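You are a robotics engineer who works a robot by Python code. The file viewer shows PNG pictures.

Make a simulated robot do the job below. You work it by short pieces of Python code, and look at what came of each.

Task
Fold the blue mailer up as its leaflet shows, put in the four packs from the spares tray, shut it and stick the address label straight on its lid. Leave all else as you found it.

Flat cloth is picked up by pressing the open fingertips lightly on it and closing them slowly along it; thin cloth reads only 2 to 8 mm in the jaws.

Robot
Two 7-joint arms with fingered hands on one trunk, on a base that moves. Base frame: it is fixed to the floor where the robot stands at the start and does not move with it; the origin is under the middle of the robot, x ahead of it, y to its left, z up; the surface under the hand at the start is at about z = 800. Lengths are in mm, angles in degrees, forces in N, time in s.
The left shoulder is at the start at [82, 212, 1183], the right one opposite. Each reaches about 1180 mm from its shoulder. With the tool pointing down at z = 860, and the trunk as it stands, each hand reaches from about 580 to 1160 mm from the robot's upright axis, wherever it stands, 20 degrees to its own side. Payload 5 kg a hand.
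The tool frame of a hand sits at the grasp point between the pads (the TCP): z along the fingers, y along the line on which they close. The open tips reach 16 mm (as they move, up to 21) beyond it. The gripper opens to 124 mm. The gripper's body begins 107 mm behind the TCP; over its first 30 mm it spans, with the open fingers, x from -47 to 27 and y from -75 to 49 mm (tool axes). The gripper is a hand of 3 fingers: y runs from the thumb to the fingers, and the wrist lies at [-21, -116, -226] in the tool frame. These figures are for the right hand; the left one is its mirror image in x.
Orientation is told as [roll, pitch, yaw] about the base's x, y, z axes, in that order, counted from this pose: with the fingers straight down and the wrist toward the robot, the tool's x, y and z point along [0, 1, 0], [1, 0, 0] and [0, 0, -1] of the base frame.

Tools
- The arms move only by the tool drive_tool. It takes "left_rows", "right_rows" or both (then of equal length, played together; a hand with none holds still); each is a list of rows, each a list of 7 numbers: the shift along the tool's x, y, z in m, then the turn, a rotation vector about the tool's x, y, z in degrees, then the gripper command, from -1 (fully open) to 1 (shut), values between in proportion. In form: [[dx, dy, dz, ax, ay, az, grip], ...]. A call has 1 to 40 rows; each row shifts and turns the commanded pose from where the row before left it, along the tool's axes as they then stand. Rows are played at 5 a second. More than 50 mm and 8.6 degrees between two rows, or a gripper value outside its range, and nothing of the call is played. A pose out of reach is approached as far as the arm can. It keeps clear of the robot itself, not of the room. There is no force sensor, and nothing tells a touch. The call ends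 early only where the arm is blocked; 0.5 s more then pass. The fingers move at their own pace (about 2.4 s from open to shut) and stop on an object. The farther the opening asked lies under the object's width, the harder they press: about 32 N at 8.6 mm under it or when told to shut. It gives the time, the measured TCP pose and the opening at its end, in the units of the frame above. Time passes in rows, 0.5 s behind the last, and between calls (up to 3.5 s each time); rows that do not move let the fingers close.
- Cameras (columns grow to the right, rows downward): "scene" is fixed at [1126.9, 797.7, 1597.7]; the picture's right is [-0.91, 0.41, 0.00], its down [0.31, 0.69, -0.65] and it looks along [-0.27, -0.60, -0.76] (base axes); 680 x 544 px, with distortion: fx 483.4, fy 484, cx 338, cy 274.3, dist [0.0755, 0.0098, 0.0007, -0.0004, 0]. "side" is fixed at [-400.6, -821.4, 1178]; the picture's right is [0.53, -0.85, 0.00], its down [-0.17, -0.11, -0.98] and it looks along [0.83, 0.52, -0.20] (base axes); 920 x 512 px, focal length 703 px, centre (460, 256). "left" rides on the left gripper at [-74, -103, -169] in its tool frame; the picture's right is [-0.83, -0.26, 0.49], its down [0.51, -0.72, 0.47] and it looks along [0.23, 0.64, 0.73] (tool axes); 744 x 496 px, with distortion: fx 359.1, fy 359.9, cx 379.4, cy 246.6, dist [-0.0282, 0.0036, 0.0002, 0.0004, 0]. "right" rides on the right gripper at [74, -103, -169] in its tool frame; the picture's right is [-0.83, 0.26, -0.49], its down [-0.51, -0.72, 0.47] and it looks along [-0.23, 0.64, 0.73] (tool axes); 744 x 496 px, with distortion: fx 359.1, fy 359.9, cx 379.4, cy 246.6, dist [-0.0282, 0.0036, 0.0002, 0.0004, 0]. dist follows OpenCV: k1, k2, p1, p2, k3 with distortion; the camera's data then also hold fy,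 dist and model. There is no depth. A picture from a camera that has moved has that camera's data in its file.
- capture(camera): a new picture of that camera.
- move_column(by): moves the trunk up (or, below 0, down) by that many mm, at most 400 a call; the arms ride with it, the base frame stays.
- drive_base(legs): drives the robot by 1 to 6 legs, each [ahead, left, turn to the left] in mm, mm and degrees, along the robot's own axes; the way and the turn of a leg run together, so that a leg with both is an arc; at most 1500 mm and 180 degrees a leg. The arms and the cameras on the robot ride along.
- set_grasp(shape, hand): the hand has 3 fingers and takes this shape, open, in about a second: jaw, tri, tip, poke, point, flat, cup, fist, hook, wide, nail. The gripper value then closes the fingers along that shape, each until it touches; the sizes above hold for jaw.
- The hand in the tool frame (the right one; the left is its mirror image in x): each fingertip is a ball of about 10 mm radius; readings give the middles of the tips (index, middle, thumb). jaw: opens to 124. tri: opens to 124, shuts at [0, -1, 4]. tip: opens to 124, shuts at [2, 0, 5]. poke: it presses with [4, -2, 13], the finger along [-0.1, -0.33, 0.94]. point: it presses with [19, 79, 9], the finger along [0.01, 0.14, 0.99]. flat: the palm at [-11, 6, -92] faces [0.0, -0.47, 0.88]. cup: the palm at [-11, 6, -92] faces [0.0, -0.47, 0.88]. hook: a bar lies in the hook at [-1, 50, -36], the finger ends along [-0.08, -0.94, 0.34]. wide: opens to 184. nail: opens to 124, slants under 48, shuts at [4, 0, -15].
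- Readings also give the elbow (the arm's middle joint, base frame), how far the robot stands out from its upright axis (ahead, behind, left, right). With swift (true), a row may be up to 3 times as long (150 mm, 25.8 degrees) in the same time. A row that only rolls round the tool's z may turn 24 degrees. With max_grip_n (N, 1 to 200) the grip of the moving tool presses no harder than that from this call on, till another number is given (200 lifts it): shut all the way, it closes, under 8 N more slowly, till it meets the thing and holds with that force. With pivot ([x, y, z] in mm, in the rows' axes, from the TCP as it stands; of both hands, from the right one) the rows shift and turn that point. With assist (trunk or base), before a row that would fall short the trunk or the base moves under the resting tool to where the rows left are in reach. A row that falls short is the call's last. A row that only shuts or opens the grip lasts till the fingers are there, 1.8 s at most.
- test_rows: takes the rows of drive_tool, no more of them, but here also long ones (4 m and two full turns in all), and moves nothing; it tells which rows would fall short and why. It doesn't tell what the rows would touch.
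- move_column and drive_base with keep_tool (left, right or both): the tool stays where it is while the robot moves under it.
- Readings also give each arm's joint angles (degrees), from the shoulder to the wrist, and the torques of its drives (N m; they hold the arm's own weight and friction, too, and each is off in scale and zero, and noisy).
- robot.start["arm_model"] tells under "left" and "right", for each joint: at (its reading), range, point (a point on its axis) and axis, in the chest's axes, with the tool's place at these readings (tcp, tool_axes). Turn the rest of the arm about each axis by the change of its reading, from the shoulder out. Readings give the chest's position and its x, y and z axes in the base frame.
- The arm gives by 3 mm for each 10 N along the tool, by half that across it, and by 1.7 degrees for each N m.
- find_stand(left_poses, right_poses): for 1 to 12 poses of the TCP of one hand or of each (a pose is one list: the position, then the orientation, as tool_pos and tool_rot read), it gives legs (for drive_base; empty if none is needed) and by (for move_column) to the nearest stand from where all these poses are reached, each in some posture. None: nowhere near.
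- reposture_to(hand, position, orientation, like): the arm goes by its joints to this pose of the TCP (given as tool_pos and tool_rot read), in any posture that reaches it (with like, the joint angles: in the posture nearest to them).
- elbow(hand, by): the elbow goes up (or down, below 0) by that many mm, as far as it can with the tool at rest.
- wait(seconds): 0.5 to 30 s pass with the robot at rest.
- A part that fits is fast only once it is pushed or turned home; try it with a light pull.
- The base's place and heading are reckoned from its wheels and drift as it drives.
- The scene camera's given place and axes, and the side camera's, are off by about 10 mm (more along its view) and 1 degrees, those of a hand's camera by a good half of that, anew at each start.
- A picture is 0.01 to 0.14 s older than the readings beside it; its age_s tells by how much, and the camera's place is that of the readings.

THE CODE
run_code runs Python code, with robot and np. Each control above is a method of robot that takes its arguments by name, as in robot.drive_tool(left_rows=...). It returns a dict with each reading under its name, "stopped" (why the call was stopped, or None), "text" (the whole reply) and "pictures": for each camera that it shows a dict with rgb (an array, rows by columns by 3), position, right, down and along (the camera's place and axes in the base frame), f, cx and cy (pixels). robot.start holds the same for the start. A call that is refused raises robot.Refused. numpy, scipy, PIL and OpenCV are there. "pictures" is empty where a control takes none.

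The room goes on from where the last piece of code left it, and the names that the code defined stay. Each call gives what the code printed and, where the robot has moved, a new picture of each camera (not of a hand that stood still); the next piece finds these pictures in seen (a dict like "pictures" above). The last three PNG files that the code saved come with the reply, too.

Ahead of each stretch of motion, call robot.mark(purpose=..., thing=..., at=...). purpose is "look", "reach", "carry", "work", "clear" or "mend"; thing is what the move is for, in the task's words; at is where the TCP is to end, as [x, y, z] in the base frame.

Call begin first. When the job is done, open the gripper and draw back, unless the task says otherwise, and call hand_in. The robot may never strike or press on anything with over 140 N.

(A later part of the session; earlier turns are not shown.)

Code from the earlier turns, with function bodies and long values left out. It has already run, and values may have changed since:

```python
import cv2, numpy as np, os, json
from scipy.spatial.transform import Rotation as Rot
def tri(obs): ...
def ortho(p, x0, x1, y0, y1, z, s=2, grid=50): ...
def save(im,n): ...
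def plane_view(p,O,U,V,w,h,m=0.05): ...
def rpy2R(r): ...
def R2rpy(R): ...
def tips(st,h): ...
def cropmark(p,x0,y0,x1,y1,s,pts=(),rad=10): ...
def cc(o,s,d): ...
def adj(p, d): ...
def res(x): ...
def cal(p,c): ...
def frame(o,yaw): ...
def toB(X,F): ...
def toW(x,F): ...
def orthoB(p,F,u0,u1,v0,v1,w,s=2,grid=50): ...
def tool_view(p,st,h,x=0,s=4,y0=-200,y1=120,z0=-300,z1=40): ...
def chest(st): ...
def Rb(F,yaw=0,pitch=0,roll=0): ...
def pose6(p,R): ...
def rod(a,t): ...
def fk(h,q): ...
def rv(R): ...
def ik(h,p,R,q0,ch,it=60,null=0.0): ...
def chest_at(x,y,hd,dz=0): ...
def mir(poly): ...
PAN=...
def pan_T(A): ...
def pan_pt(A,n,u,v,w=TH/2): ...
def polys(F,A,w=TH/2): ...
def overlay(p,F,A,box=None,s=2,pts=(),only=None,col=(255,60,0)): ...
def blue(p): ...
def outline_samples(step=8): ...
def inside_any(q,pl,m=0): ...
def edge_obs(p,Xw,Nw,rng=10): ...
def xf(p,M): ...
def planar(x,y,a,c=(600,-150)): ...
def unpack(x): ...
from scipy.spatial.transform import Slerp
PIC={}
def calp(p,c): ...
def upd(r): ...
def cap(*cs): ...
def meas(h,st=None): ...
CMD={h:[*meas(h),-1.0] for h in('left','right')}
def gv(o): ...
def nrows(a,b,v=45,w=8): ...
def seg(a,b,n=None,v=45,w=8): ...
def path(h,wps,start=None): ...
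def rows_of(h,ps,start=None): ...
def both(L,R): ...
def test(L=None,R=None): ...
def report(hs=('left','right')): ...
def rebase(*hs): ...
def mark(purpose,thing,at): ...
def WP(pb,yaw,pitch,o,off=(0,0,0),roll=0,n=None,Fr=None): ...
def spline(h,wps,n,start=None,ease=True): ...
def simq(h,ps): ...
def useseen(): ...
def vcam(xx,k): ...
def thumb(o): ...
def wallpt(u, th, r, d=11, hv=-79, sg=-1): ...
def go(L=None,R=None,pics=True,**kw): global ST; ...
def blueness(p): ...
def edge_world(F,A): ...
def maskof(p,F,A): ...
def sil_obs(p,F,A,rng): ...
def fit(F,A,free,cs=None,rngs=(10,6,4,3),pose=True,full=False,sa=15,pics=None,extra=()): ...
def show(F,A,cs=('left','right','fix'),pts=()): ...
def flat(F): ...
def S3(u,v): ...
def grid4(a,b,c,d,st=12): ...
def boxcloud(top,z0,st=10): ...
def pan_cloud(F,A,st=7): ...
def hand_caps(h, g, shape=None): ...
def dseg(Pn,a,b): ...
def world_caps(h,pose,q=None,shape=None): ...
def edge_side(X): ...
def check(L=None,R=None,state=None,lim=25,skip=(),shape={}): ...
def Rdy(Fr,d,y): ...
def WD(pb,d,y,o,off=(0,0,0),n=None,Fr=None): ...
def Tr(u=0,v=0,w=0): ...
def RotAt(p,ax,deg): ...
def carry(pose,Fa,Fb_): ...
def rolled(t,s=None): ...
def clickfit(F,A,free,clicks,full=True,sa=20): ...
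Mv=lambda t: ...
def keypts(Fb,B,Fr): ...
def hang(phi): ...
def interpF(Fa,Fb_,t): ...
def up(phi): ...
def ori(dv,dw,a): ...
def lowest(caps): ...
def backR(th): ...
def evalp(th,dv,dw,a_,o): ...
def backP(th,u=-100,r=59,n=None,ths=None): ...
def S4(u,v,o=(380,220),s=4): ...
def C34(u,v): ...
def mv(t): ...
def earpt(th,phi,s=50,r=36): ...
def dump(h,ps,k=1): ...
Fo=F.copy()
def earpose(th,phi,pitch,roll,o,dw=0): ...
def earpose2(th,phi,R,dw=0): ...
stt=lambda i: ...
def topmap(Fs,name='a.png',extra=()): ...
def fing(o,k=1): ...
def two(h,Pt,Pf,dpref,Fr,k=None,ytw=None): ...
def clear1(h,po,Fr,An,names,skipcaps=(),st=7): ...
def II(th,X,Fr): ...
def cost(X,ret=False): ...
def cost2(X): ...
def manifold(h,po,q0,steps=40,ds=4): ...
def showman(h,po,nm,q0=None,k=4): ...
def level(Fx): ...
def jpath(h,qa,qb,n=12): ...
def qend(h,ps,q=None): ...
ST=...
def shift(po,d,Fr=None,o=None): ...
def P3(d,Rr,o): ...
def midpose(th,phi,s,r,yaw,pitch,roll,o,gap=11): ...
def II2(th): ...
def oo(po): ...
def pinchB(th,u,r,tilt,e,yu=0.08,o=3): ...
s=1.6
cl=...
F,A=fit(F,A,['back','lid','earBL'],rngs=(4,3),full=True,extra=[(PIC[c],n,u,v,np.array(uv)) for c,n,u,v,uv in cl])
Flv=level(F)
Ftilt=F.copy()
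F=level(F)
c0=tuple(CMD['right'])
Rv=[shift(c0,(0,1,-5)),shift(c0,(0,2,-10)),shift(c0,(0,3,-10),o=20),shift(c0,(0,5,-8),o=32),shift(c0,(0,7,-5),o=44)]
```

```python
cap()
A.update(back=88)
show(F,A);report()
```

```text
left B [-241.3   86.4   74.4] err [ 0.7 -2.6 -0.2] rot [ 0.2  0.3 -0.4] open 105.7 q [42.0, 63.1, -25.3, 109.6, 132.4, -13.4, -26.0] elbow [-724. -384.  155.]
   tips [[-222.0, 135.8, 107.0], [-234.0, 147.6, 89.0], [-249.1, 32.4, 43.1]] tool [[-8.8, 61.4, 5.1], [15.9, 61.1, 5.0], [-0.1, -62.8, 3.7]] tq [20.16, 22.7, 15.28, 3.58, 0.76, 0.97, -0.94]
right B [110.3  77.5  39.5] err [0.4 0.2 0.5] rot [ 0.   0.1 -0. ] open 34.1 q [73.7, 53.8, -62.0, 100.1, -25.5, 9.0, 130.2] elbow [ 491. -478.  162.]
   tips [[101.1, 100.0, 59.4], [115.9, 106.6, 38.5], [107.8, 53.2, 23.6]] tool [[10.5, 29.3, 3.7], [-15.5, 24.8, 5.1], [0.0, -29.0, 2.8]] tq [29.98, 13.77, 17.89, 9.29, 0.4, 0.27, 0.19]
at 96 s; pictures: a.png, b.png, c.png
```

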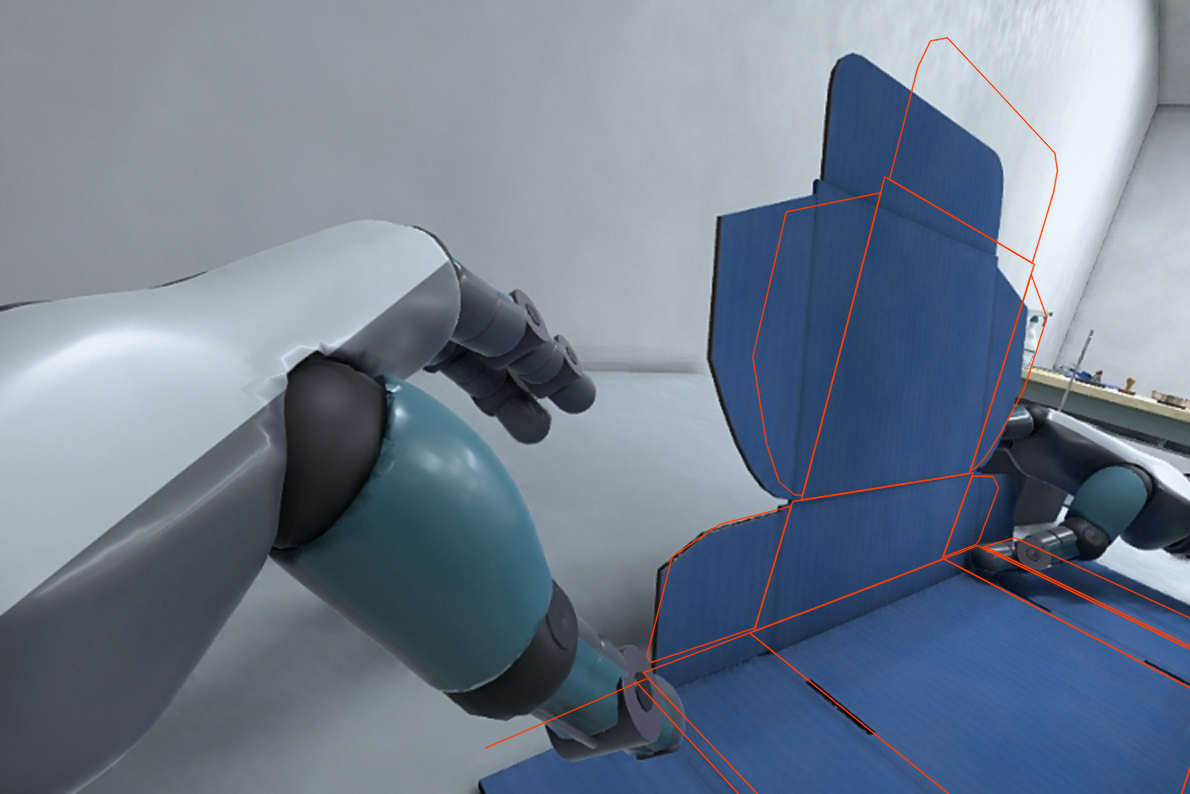

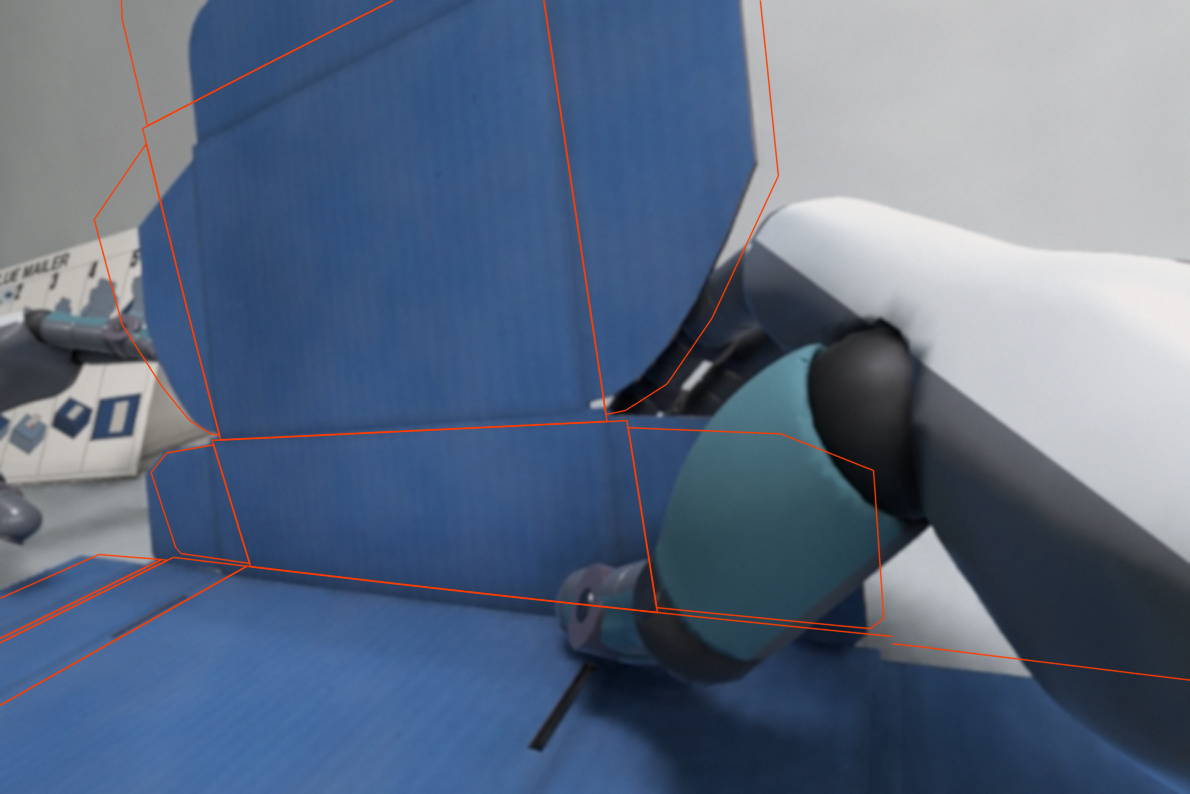

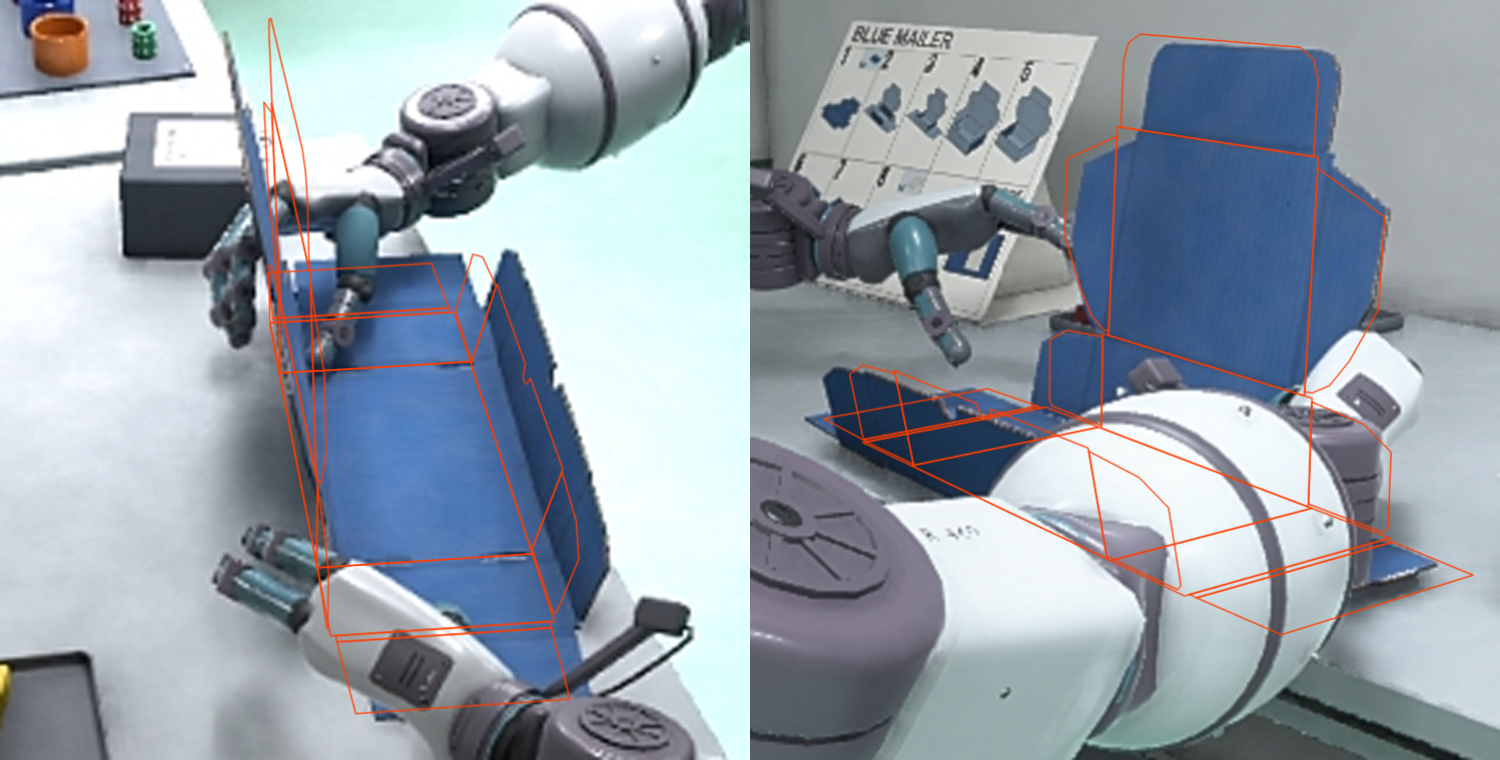

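```python
s=1.6
cl=[('right','lid',111.5,153,(591/s,404/s)),('right','lid',-111.5,153,(217/s,434/s)),('right','base',116,28,(536/s,748/s)),('right','sideR',196,79,(878/s,650/s)),('right','lid',-111.5,306,(195/s,146/s)),('right','wingR',175.5,219,(755/s,165/s)),
('left','base',-116,55,(810/s,683/s)),('left','base',-116,28,(873/s,732/s)),('left','base',116,-28,(1147/s,661/s)),('left','base',116,28,(1048/s,609/s)),('left','lid',-111.5,153,(790/s,499/s)),('left','wingL',-175.5,276,(720/s,217/s)),('left','wingL',-175.5,219,(712/s,357/s)),('left','lid',-111.5,306,(817/s,181/s)),('left','earBL',-194,133,(660/s,570/s))]
A.update(back=72,lid=0,earBL=0)
F,A=clickfit(F,A,['back','lid','earBL'],cl)
F,A=fit(F,A,['back','lid','earBL'],rngs=(4,3),full=True,extra=[(PIC[c],n,u,v,np.array(uv)) for c,n,u,v,uv in cl])
def corners():
    Flv=level(F);print('corner w',[round(float(toB(toW(pan_pt({},'base',*p,0),F),Flv)[2]),1) for p in PAN['base'][3]],'edge',[round(float(edge_side(toW(pan_pt({},'base',*p),F)))) for p in PAN['base'][3]],'yaw',round(np.degrees(np.arctan2(F[1,0],F[0,0]))+90,1),'pos in Fo',toB(F[:3,3],Fo))
corners()
Tb=np.linalg.inv(pan_T(A)['back']);print('tips in wall frame',[(Tb@np.r_[t,1])[:3]-[0,79,1.3] for t in toB(tips(ST,'right'),F)])
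show(F,A)
```

```text
click [ -4.7 -18.2   3.    1.3  -1.7  -0.9] {'back': np.float64(71.7), 'lid': np.float64(3.4), 'earBL': np.float64(-2.6)} [1.9 2.5 0.7 0.9 2.4 0.5 6.4 2.6 0.3 1.8 0.6 0.6 0.5 0.7 2.1]
fit shift [-1.2  0.3 -0.4 -0.5  0.3 -0.4] {'back': (np.float64(76.9), 0), 'lid': (np.float64(-2.1), 30), 'earBL': (np.float64(-2.7), 27)} n [147, 121, 58, 37] mad 0.76
corner w [-1.5, 4.6, 6.8, 0.7] edge [40, 4, 160, 197] yaw -21.4 pos in Fo [ 18.1 -27.5   2.6]
tips in wall frame [array([105.6,  59.6, -29.6]), array([119.7,  40.4, -41. ]), array([112.5,  14.5,   8.2])]
at 96 s; pictures: a.png, b.png, c.png
```

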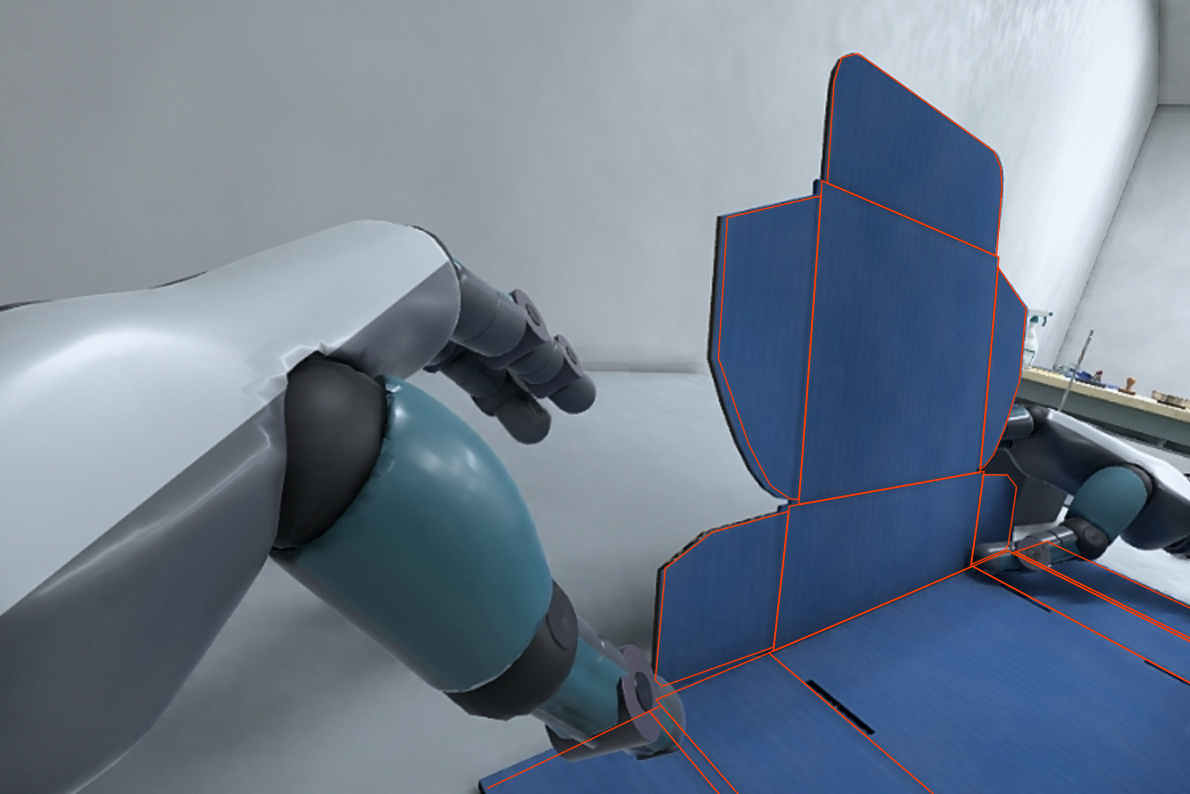

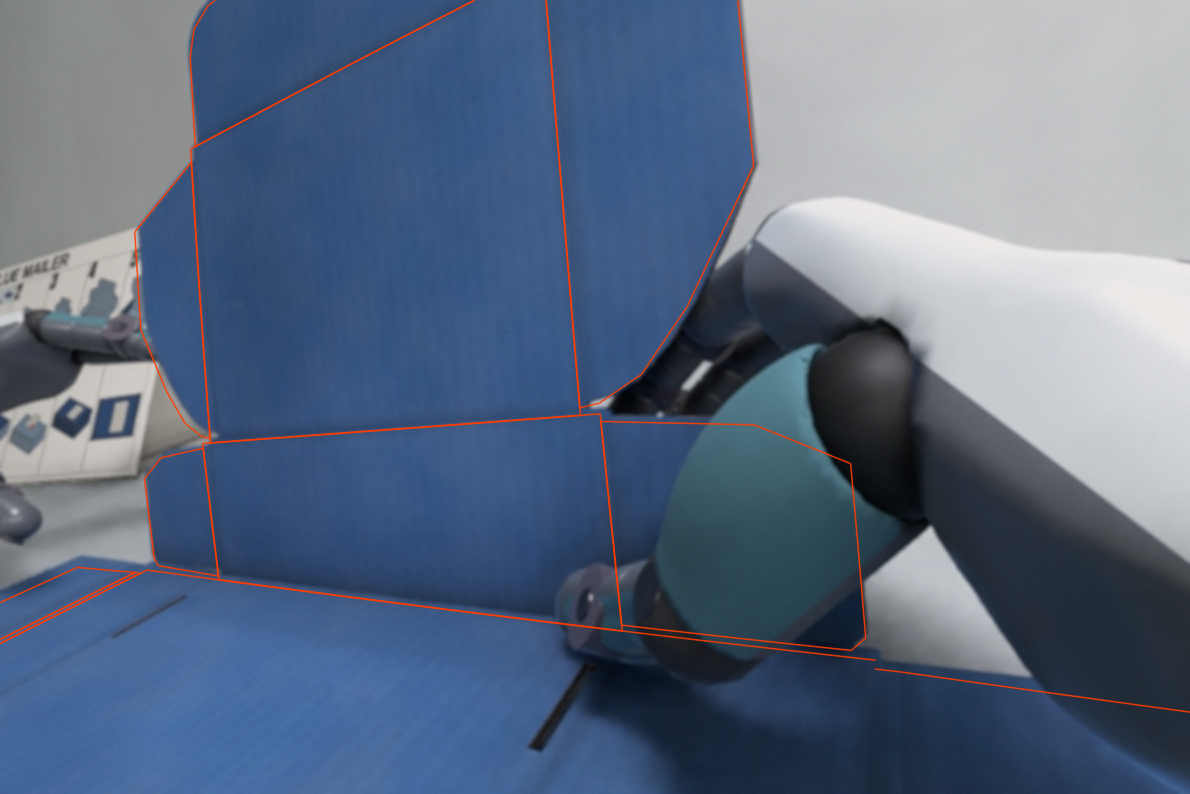

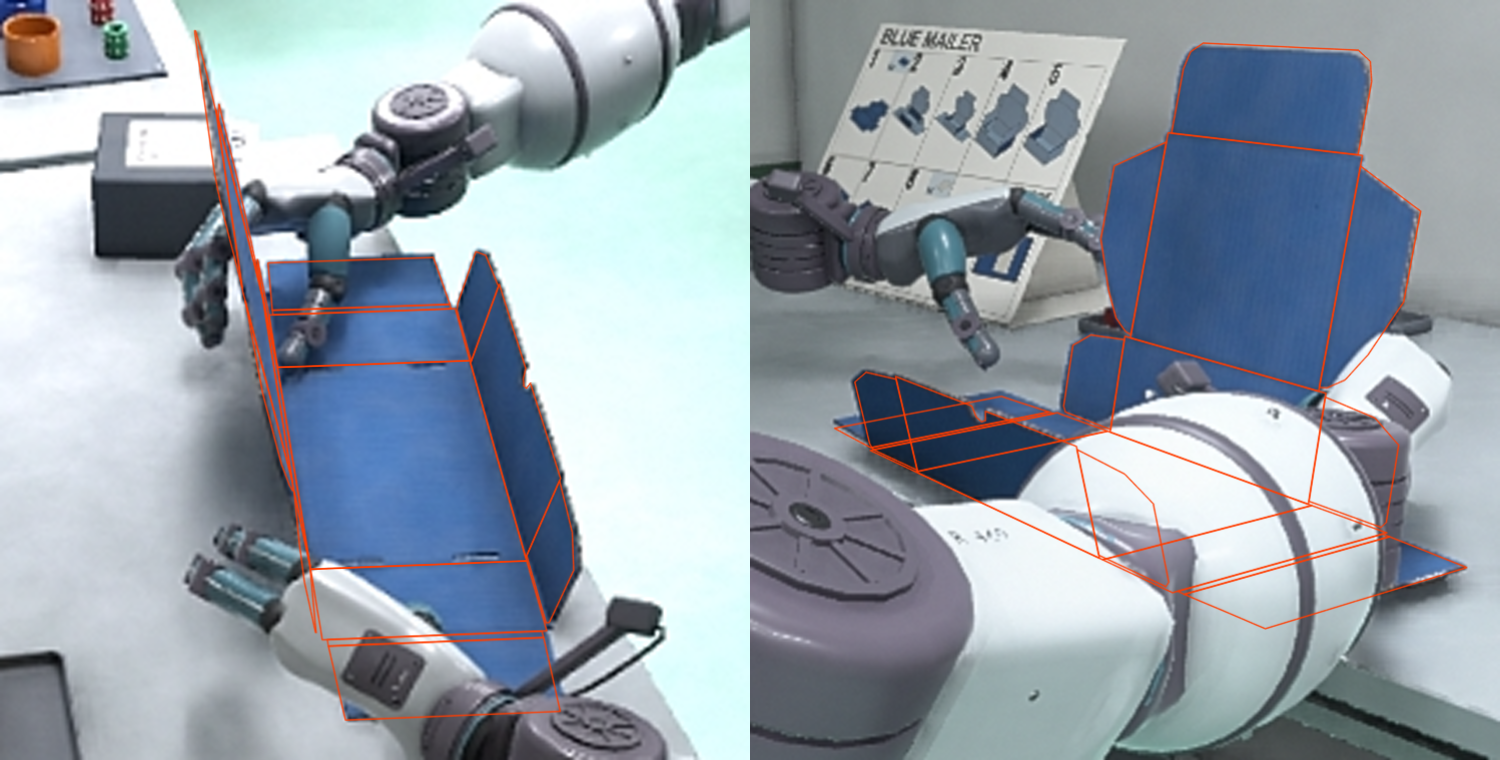

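```python
Ftilt=F.copy();F=level(F);A.update(back=76,lid=-1,earBL=-2)
dump(0,[tuple(CMD['left']),tuple(CMD['right'])])
c0=tuple(CMD['left'])
tp=WP((-38,-2,7),-50,0,66)
La=spline('left',[(toW((-240,48,84),F),Slerp([0,1],Rot.from_matrix([c0[1],tp[1]]))(0.3).as_matrix(),gv(90)),WP((-170,5,75),-45,12,70,roll=10),WP((-70,-2,55),-50,2,66,roll=2),WP((-38,-2,26),-50,0,66)],10)
La+=path('left',[tp+(3,)],La[-1])
dump(0,La);check(La,None,(F,A));test(La,None)
```

```text
0 [-238.5  101.4   74.6] d [ 86.  12. -50.] y [15. 87. 47.] g -0.68
1 [113.5  97.9  39. ] d [-80.  29. -53.] y [-1. 87. 50.] g 0.29
0 [-240.9   85.8   77.9] d [ 82.  10. -56.] y [21. 86. 46.] g -0.62
1 [-242.4   68.1   81.5] d [ 76.   8. -64.] y [28. 85. 44.] g -0.55
2 [-241.1   51.6   83.9] d [ 69.   5. -72.] y [37. 83. 41.] g -0.47
3 [-235.6   39.1   83.8] d [ 60.   7. -80.] y [44. 81. 40.] g -0.41
4 [-227.5   29.8   83.1] d [ 50.  10. -86.] y [50. 78. 38.] g -0.36
5 [-216.7   22.8   81.8] d [ 38.  13. -92.] y [57. 75. 35.] g -0.3
6 [-203.    17.1   79.9] d [ 26.  18. -95.] y [63. 72. 30.] g -0.24
7 [-186.6   11.2   77.5] d [ 13.  22. -97.] y [68. 69. 25.] g -0.18
8 [-167.5    4.1   74.6] d [  3.  26. -97.] y [72. 67. 20.] g -0.13
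9 [-129.5   -0.3   69.1] d [  2.  17. -99.] y [74. 66. 13.] g -0.1
10 [-86.1  -1.7  60.2] d [   1.    9. -100.] y [76. 65.  6.] g -0.08
11 [-57.2  -2.2  46.9] d [   0.    3. -100.] y [77. 64.  2.] g -0.06
12 [-38.  -2.  26.] d [  -0.    0. -100.] y [77. 64.  0.] g -0.06
13 [-38.   -2.   19.7] d [  -0.    0. -100.] y [77. 64.  0.] g -0.06
14 [-38.   -2.   13.3] d [  -0.    0. -100.] y [77. 64.  0.] g -0.06
15 [-38.  -2.   7.] d [  -0.    0. -100.] y [77. 64.  0.] g -0.06
  near ('right', 'idx', 'wingR') -1.5 row 0
  near ('right', 'thb', 'back') 3.5 row 0
  near ('right', 'thb', 'earBR') 5.6 row 0
  near ('right', 'wrist', 'table') 17.0 row 0
  near ('left', 'idx', 'base') -5.7 row 15
  near ('left', 'idx', 'table') -6.4 row 15
  near ('left', 'mid', 'base') -6.1 row 15
  near ('left', 'mid', 'table') -6.4 row 15
  near ('left', 'thb', 'base') -7.4 row 15
  near ('left', 'thb', 'table') -6.4 row 15
  joints {'left': (10, 8, array([ 85.,  65., -65., 134.,  40., -57.,  35.]))} {'left': array([ 88.,  45., -70., 121.,  49., -66.,  33.]), 'right': array([ 74.,  54., -62., 100., -26.,   9., 130.])}
16 rows: every row is in reach
left fingertips at the last pose, as now bent (base frame): [[546.0, -146.0, 803.0], [570.0, -137.0, 803.0], [515.0, -24.0, 804.0]]
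at 96 s; pictures: scene, side
```

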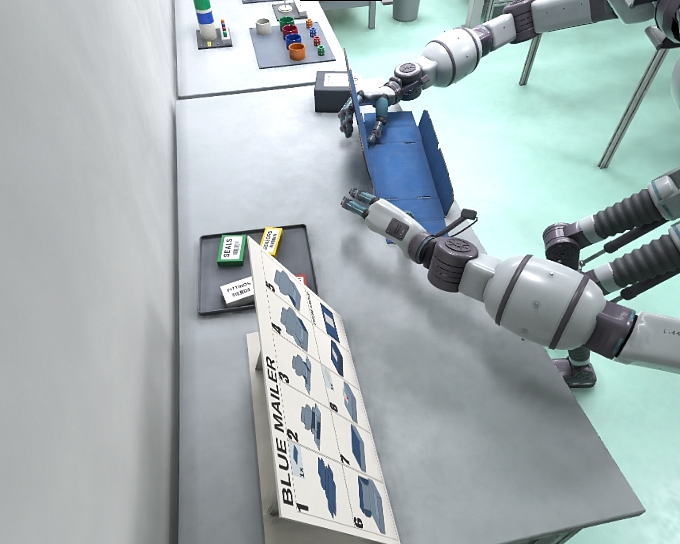

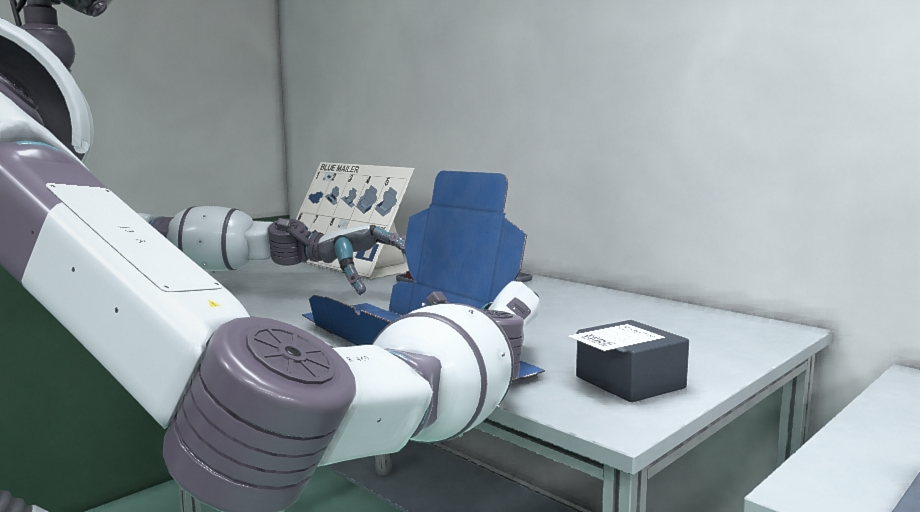

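```python
mark('reach','blue mailer: hold its base',La[-1][0])
go(La,None)
```

```text
t 100.0
left B [-35.7  -4.6  15.7] err [ 2.3 -2.6  8.7] rot [ 0.3 -0.  -0.4] open 66.0 q [81.2, 42.6, -60.2, 121.5, 48.0, -71.3, 28.2] elbow [-555. -183.  147.]
   tips [[1.8, 16.1, 10.1], [-12.0, 35.0, 11.6], [-70.6, -32.5, 11.5]] tool [[-8.0, 42.0, 5.7], [15.4, 43.5, 4.3], [0.7, -44.7, 4.0]] tq [18.65, 2.78, 3.08, -2.37, 0.72, -0.47, -1.06]
right B [113.6  97.3  38.8] err [ 0.1 -0.6 -0.2] rot [-0.1  0.3 -0.1] open 43.4 q [73.8, 53.9, -61.9, 100.3, -25.4, 9.0, 130.3] elbow [ 508. -446.  156.]
   tips [[104.6, 121.9, 56.4], [119.1, 133.0, 41.2], [112.0, 69.3, 21.1]] tool [[7.7, 30.2, 5.1], [-16.0, 32.1, 4.8], [0.0, -33.1, 2.3]] tq [31.05, 13.06, 18.54, 10.53, 0.45, 0.33, 0.23]
at 100 s; pictures: scene, right, left, side
```

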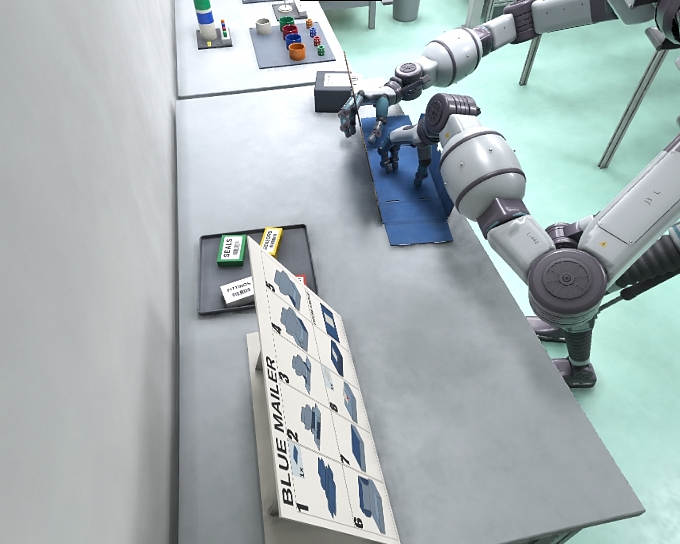

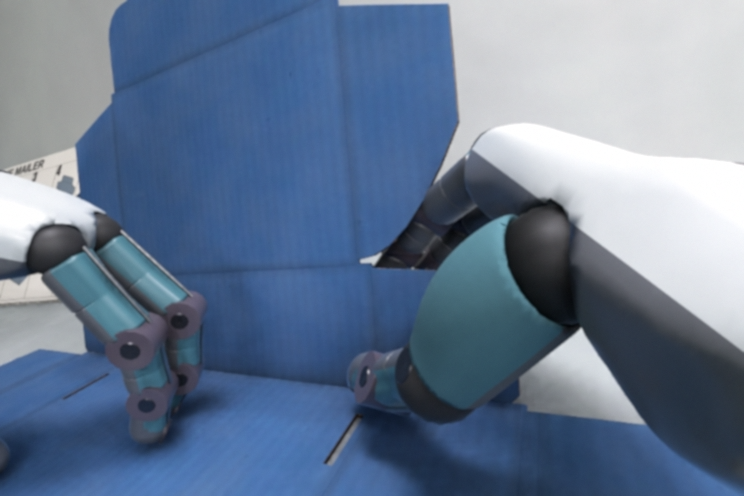

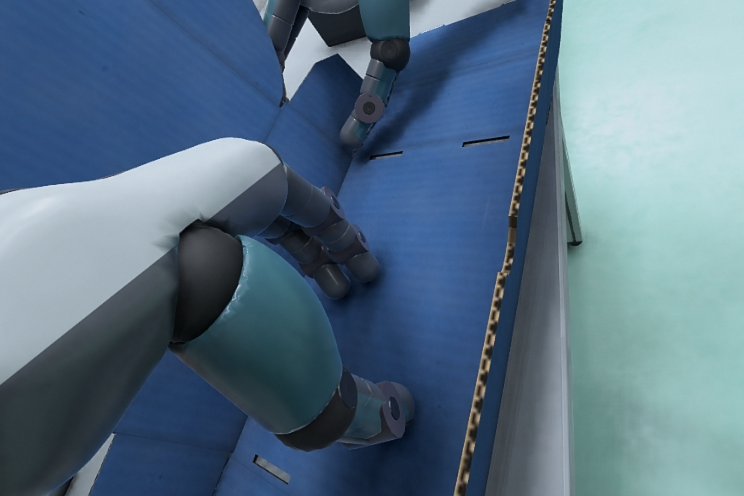

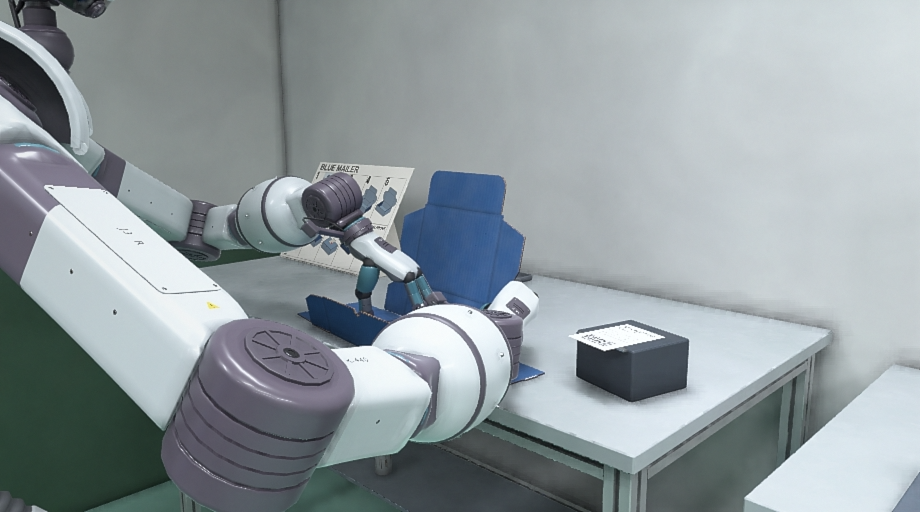

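```python
cap()
F,A=fit(F,A,['front','back','lid','wingR'],rngs=(10,6,4,3));F=level(F);corners()
Tb=np.linalg.inv(pan_T(A)['back']);print('tips in wall frame',[(Tb@np.r_[t,1])[:3]-[0,79,1.3] for t in toB(tips(ST,'right'),F)])
show(F,A);report()
```

```text
fit shift [-7.4 -0.1 -0.  -0.  -0.   1.8] {'front': (np.float64(77.7), 18), 'back': (np.float64(78.6), 18), 'lid': (np.float64(-2.2), 22), 'wingR': (np.float64(4.0), 22)} n [135, 119, 32, 22] mad 0.65
corner w [0.0, 0.0, 0.0, 0.0] edge [37, 9, 165, 194] yaw -19.6 pos in Fo [ 10.7 -28.6  -0. ]
tips in wall frame [array([115.8,  62.1, -28. ]), array([130.6,  49.3, -41.4]), array([121.5,  17.1,  16.9])]
left B [-28.4  -3.6  15.7] err [ 2.2 -2.6  8.7] rot [ 0.3 -0.  -0.4] open 66.0 q [81.2, 42.6, -60.2, 121.5, 48.0, -71.3, 28.2] elbow [-553. -166.  147.]
   tips [[9.7, 15.9, 10.1], [-3.4, 35.3, 11.6], [-64.1, -30.4, 11.5]] tool [[-8.0, 42.0, 5.7], [15.4, 43.5, 4.3], [0.7, -44.7, 4.0]] tq [18.65, 2.78, 3.08, -2.37, 0.72, -0.47, -1.06]
right B [124.   93.5  38.8] err [ 0.1 -0.6 -0.2] rot [-0.1  0.3 -0.1] open 43.4 q [73.8, 53.9, -61.9, 100.3, -25.4, 9.0, 130.3] elbow [ 501. -462.  156.]
   tips [[115.8, 118.4, 56.4], [130.6, 129.0, 41.2], [121.5, 65.6, 21.1]] tool [[7.7, 30.2, 5.1], [-16.0, 32.1, 4.8], [0.0, -33.1, 2.3]] tq [31.05, 13.06, 18.54, 10.53, 0.45, 0.33, 0.23]
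at 100 s; pictures: a.png, b.png, c.png
```

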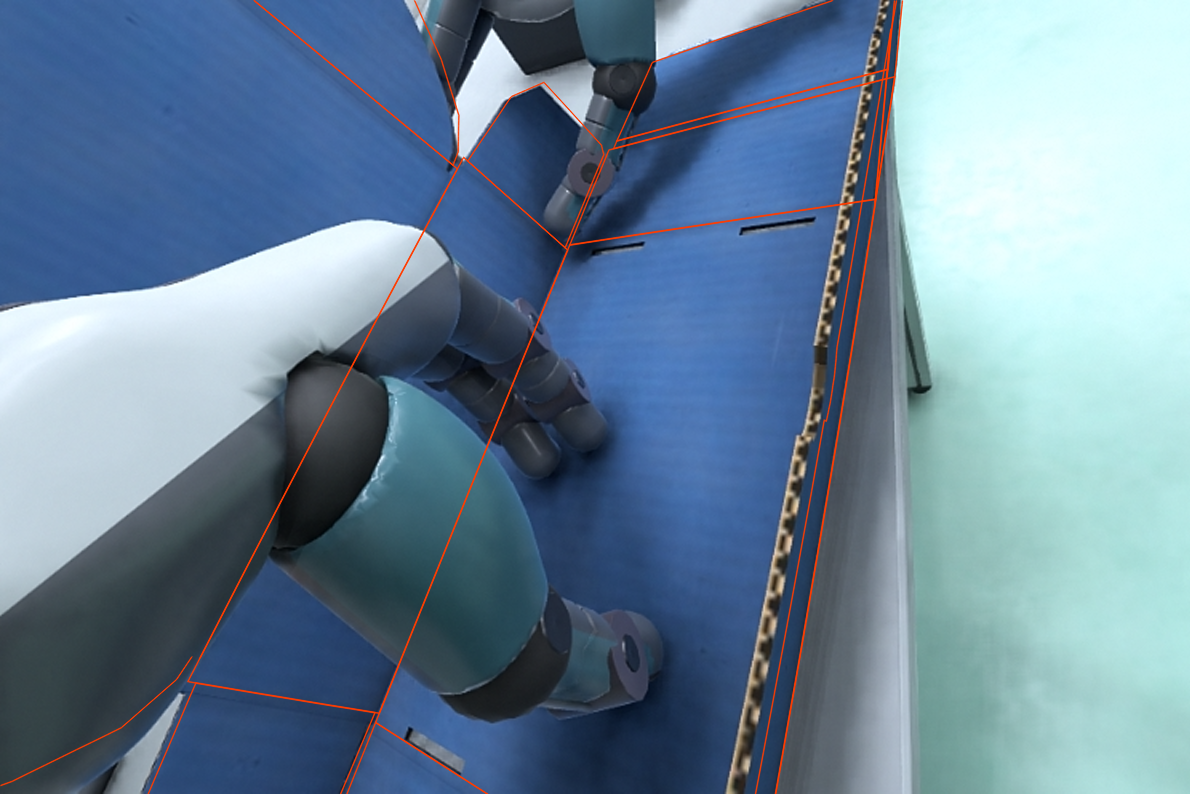

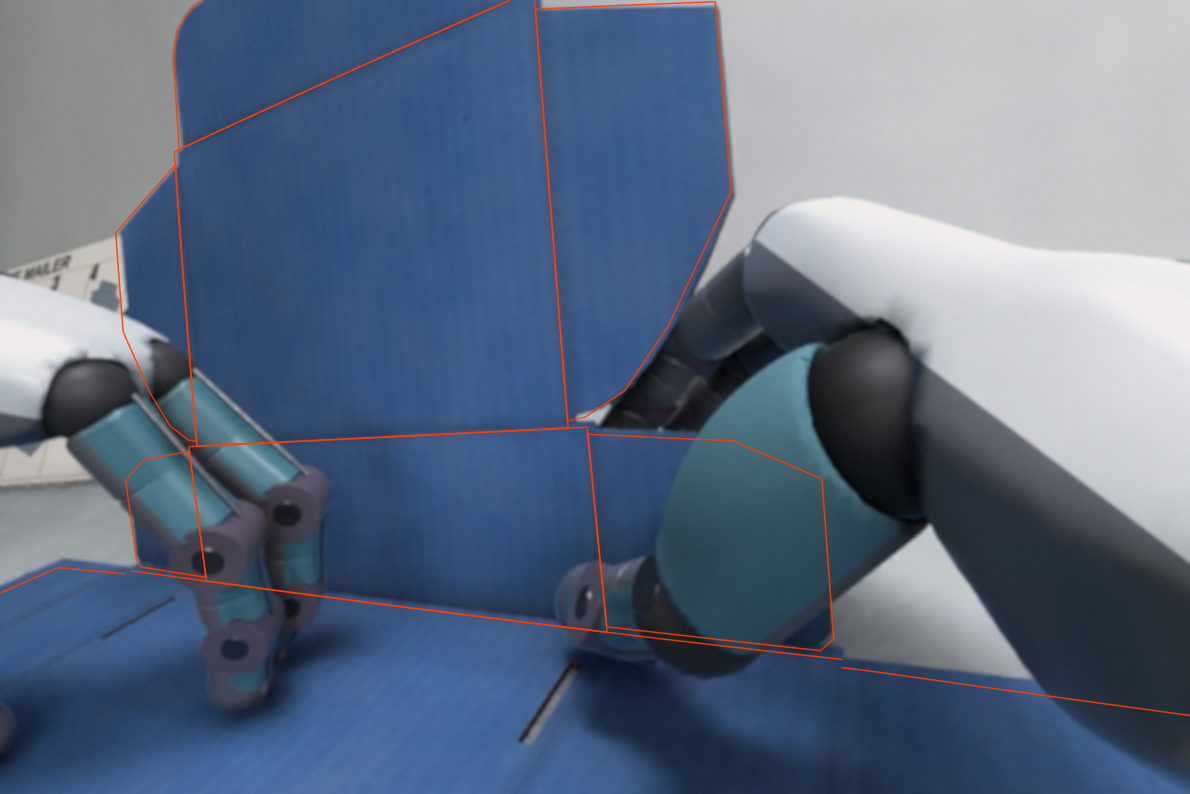

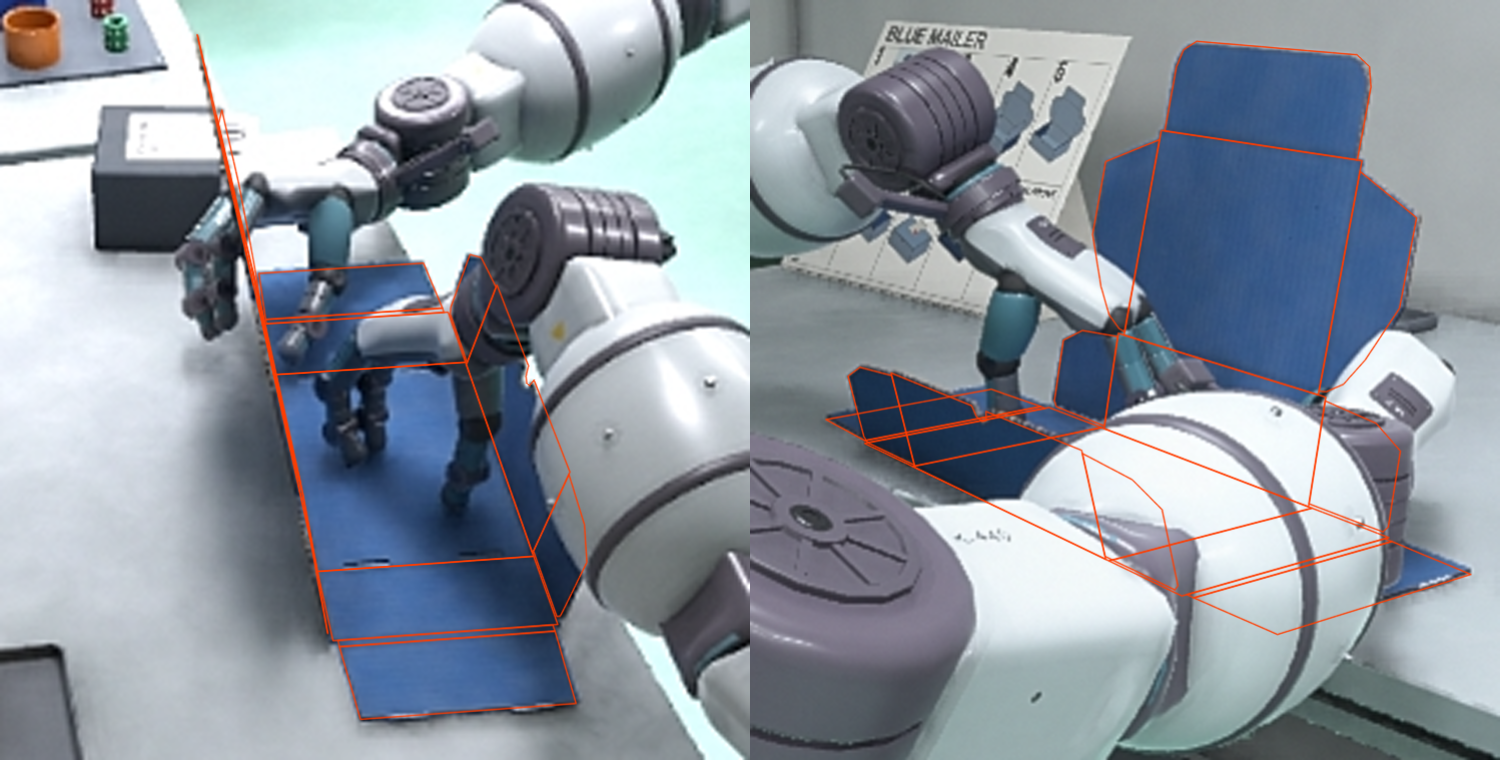

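```python
A.update(front=80,back=78)
dR,yR=(-0.86,-0.02,-0.51),(-0.2,0.92,0.3)
def pushB(th,u=100,r=56,gap=11.3): return WD(wallpt(u,th,r,gap,79,1),dR,yR,44,off=fing(44,0))
tl=[76,84,92,100,106,110,110,104,97,90,83,76]
Rv=path('right',[pushB(76,104,56,17)])+[pushB(t) for t in tl[1:]]
n0=len(Rv)-len(tl)
print([nrows(a,b,49,8.5) for a,b in zip([tuple(CMD['right'])]+Rv,Rv)]);dump(0,Rv)
check(None,Rv,lambda i:(F,dict(A,back=max(78,([76]*n0+tl)[i]),lid=0,wingR=0)))
```

```text
[1, 1, 1, 1, 1, 1, 1, 1, 1, 1, 1, 1, 1, 1]
0 [122.   90.4  38.4] d [-82.  21. -53.] y [-5. 90. 43.] g 0.29
1 [120.1  86.6  37.7] d [-85.   9. -53.] y [-13.  92.  37.] g 0.29
2 [118.2  82.9  37.1] d [-86.  -2. -51.] y [-20.  93.  30.] g 0.29
3 [114.2  69.9  41.4] d [-86.  -2. -51.] y [-20.  93.  30.] g 0.29
4 [114.2  62.2  43.2] d [-86.  -2. -51.] y [-20.  93.  30.] g 0.29
5 [114.2  54.3  44. ] d [-86.  -2. -51.] y [-20.  93.  30.] g 0.29
6 [114.2  48.3  43.8] d [-86.  -2. -51.] y [-20.  93.  30.] g 0.29
7 [114.2  44.3  43.4] d [-86.  -2. -51.] y [-20.  93.  30.] g 0.29
8 [114.2  44.3  43.4] d [-86.  -2. -51.] y [-20.  93.  30.] g 0.29
9 [114.2  50.3  44. ] d [-86.  -2. -51.] y [-20.  93.  30.] g 0.29
10 [114.2  57.2  43.8] d [-86.  -2. -51.] y [-20.  93.  30.] g 0.29
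11 [114.2  64.2  42.9] d [-86.  -2. -51.] y [-20.  93.  30.] g 0.29
12 [114.2  70.9  41.1] d [-86.  -2. -51.] y [-20.  93.  30.] g 0.29
13 [114.2  77.4  38.5] d [-86.  -2. -51.] y [-20.  93.  30.] g 0.29
  near ('left', 'idx', 'base') -6.6 row 0
  near ('left', 'idx', 'table') -6.4 row 0
  near ('left', 'mid', 'base') -5.3 row 0
  near ('left', 'mid', 'table') -6.4 row 0
  near ('left', 'thb', 'base') -7.2 row 0
  near ('left', 'thb', 'table') -6.4 row 0
  near ('right', 'wrist', 'table') 23.5 row 0
  near ('right', 'flange', 'label') 17.0 row 2
  near ('right', 'wrist', 'label') 11.9 row 2
  near ('right', 'idx', 'back') 2.0 row 7
  near ('left', 'palm', 'lid') -12.9 row 7
  near ('right', 'mid', 'back') 3.5 row 7
  near ('left', 'mid', 'back') -3.2 row 7
  near ('left', 'mid', 'lid') -9.1 row 7
  near ('left', 'wrist', 'lid') -5.2 row 7
  near ('left', 'wrist', 'tuck') -14.8 row 7
  near ('right', 'mid', 'earBR') 5.6 row 7
  near ('left', 'flange', 'lid') 2.4 row 7
  near ('left', 'flange', 'tuck') 5.2 row 7
  near ('left', 'flange', 'wingL') 3.7 row 7
  near ('left', 'wrist', 'wingL') -1.2 row 7
  joints {'right': (29, 12, array([ 88.,  54., -77.,  93., -24.,  28., 143.]))} {'left': array([ 81.,  43., -60., 122.,  48., -71.,  28.]), 'right': array([ 88.,  53., -77.,  92., -24.,  28., 143.])}
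at 100 s; pictures: none, as the robot has not moved
```

```python
dR,yR=(-0.83,0.07,-0.55),(-0.14,0.92,0.33)
tl=[85,93,100,106,106,100,93,86,79,74]
Rv=path('right',[pushB(77,102,56,15)])+[pushB(t) for t in tl]
check(None,Rv)
mark('work','blue mailer: true the back wall upright',Rv[-6][0])
go(None,Rv)
```

```text
near ('left', 'idx', 'table') -6.4 row 0
  near ('left', 'mid', 'table') -6.4 row 0
  near ('left', 'thb', 'table') -6.4 row 0
  joints {'right': (30, 1, array([ 89.,  55., -78.,  96., -25.,  20., 142.]))} {'left': array([ 81.,  43., -60., 122.,  48., -71.,  28.]), 'right': array([ 89.,  55., -78.,  96., -25.,  20., 142.])}
t 103.7
left B [-28.2  -3.2  15.8] err [ 2.4 -2.3  8.8] rot [ 0.3  0.1 -0.3] open 66.7 q [81.1, 42.5, -60.3, 121.3, 47.7, -71.4, 28.3] elbow [-549. -166.  146.]
   tips [[11.6, 16.5, 11.0], [-4.3, 33.7, 10.6], [-63.9, -30.1, 11.7]] tool [[-8.9, 43.5, 4.8], [14.4, 41.5, 5.3], [0.7, -44.7, 4.0]] tq [18.92, 3.31, 3.61, -0.8, 0.98, -0.89, -1.04]
right B [112.1  79.1  37.7] err [-0.7  0.5  0.5] rot [ 0.1 -0.2 -0.2] open 43.7 q [88.1, 54.6, -77.3, 95.9, -26.7, 20.1, 143.1] elbow [ 512. -426.  214.]
   tips [[98.9, 106.6, 51.9], [112.2, 115.1, 33.6], [114.9, 48.5, 25.3]] tool [[8.2, 32.2, 5.1], [-16.0, 32.1, 4.8], [0.0, -33.1, 2.3]] tq [32.56, 10.57, 18.36, 7.16, 0.77, -0.08, 0.14]
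at 104 s; pictures: scene, right, side
```

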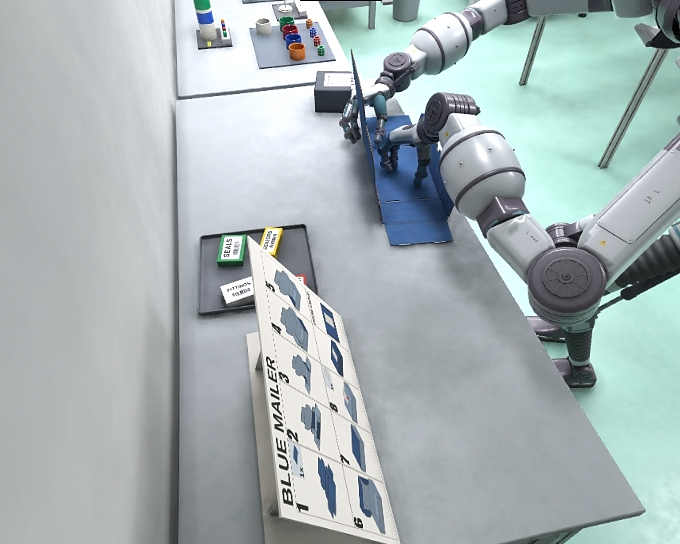

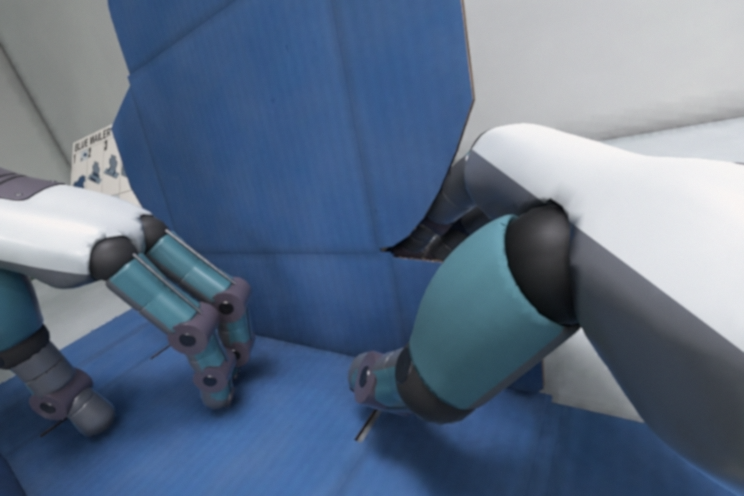

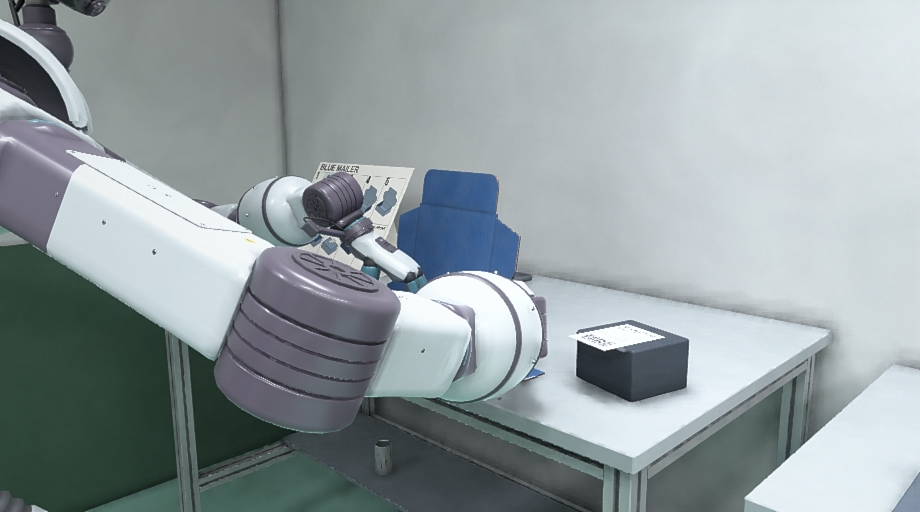

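```python
cap()
A.update(back=82)
F,A=fit(F,A,['front','back','lid','wingR'],rngs=(14,10,6,4,3));F=level(F);corners()
Tb=np.linalg.inv(pan_T(A)['back']);print('tips in wall frame',[(Tb@np.r_[t,1])[:3]-[0,79,1.3] for t in toB(tips(ST,'right'),F)])
show(F,A);report()
```

```text
fit shift [-4.5 -0.9 -0.  -0.   0.  -0. ] {'front': (np.float64(83.5), 6), 'back': (np.float64(76.1), 9), 'lid': (np.float64(4.6), 37), 'wingR': (np.float64(3.8), 32)} n [157, 70, 22, 20] mad 0.75
corner w [0.0, 0.0, 0.0, 0.0] edge [37, 8, 165, 194] yaw -19.6 pos in Fo [  6.5 -30.3  -0. ]
tips in wall frame [array([103.4,  56.3, -15.7]), array([116.7,  40.6, -28.3]), array([119.3,  16.5,  34.3])]
left B [-23.7  -2.3  15.8] err [ 2.4 -2.3  8.8] rot [ 0.3  0.1 -0.3] open 66.7 q [81.1, 42.5, -60.3, 121.3, 47.7, -71.4, 28.3] elbow [-545. -165.  146.]
   tips [[16.1, 17.4, 11.0], [0.2, 34.6, 10.6], [-59.4, -29.2, 11.7]] tool [[-8.9, 43.5, 4.8], [14.4, 41.5, 5.3], [0.7, -44.7, 4.0]] tq [18.92, 3.31, 3.61, -0.8, 0.98, -0.89, -1.04]
right B [116.6  80.   37.7] err [-0.7  0.5  0.5] rot [ 0.1 -0.2 -0.2] open 43.7 q [88.1, 54.6, -77.3, 95.9, -26.7, 20.1, 143.1] elbow [ 516. -425.  214.]
   tips [[103.4, 107.5, 51.9], [116.7, 116.0, 33.6], [119.3, 49.4, 25.3]] tool [[8.2, 32.2, 5.1], [-16.0, 32.1, 4.8], [0.0, -33.1, 2.3]] tq [32.56, 10.57, 18.36, 7.16, 0.77, -0.08, 0.14]
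at 104 s; pictures: a.png, b.png, c.png
```

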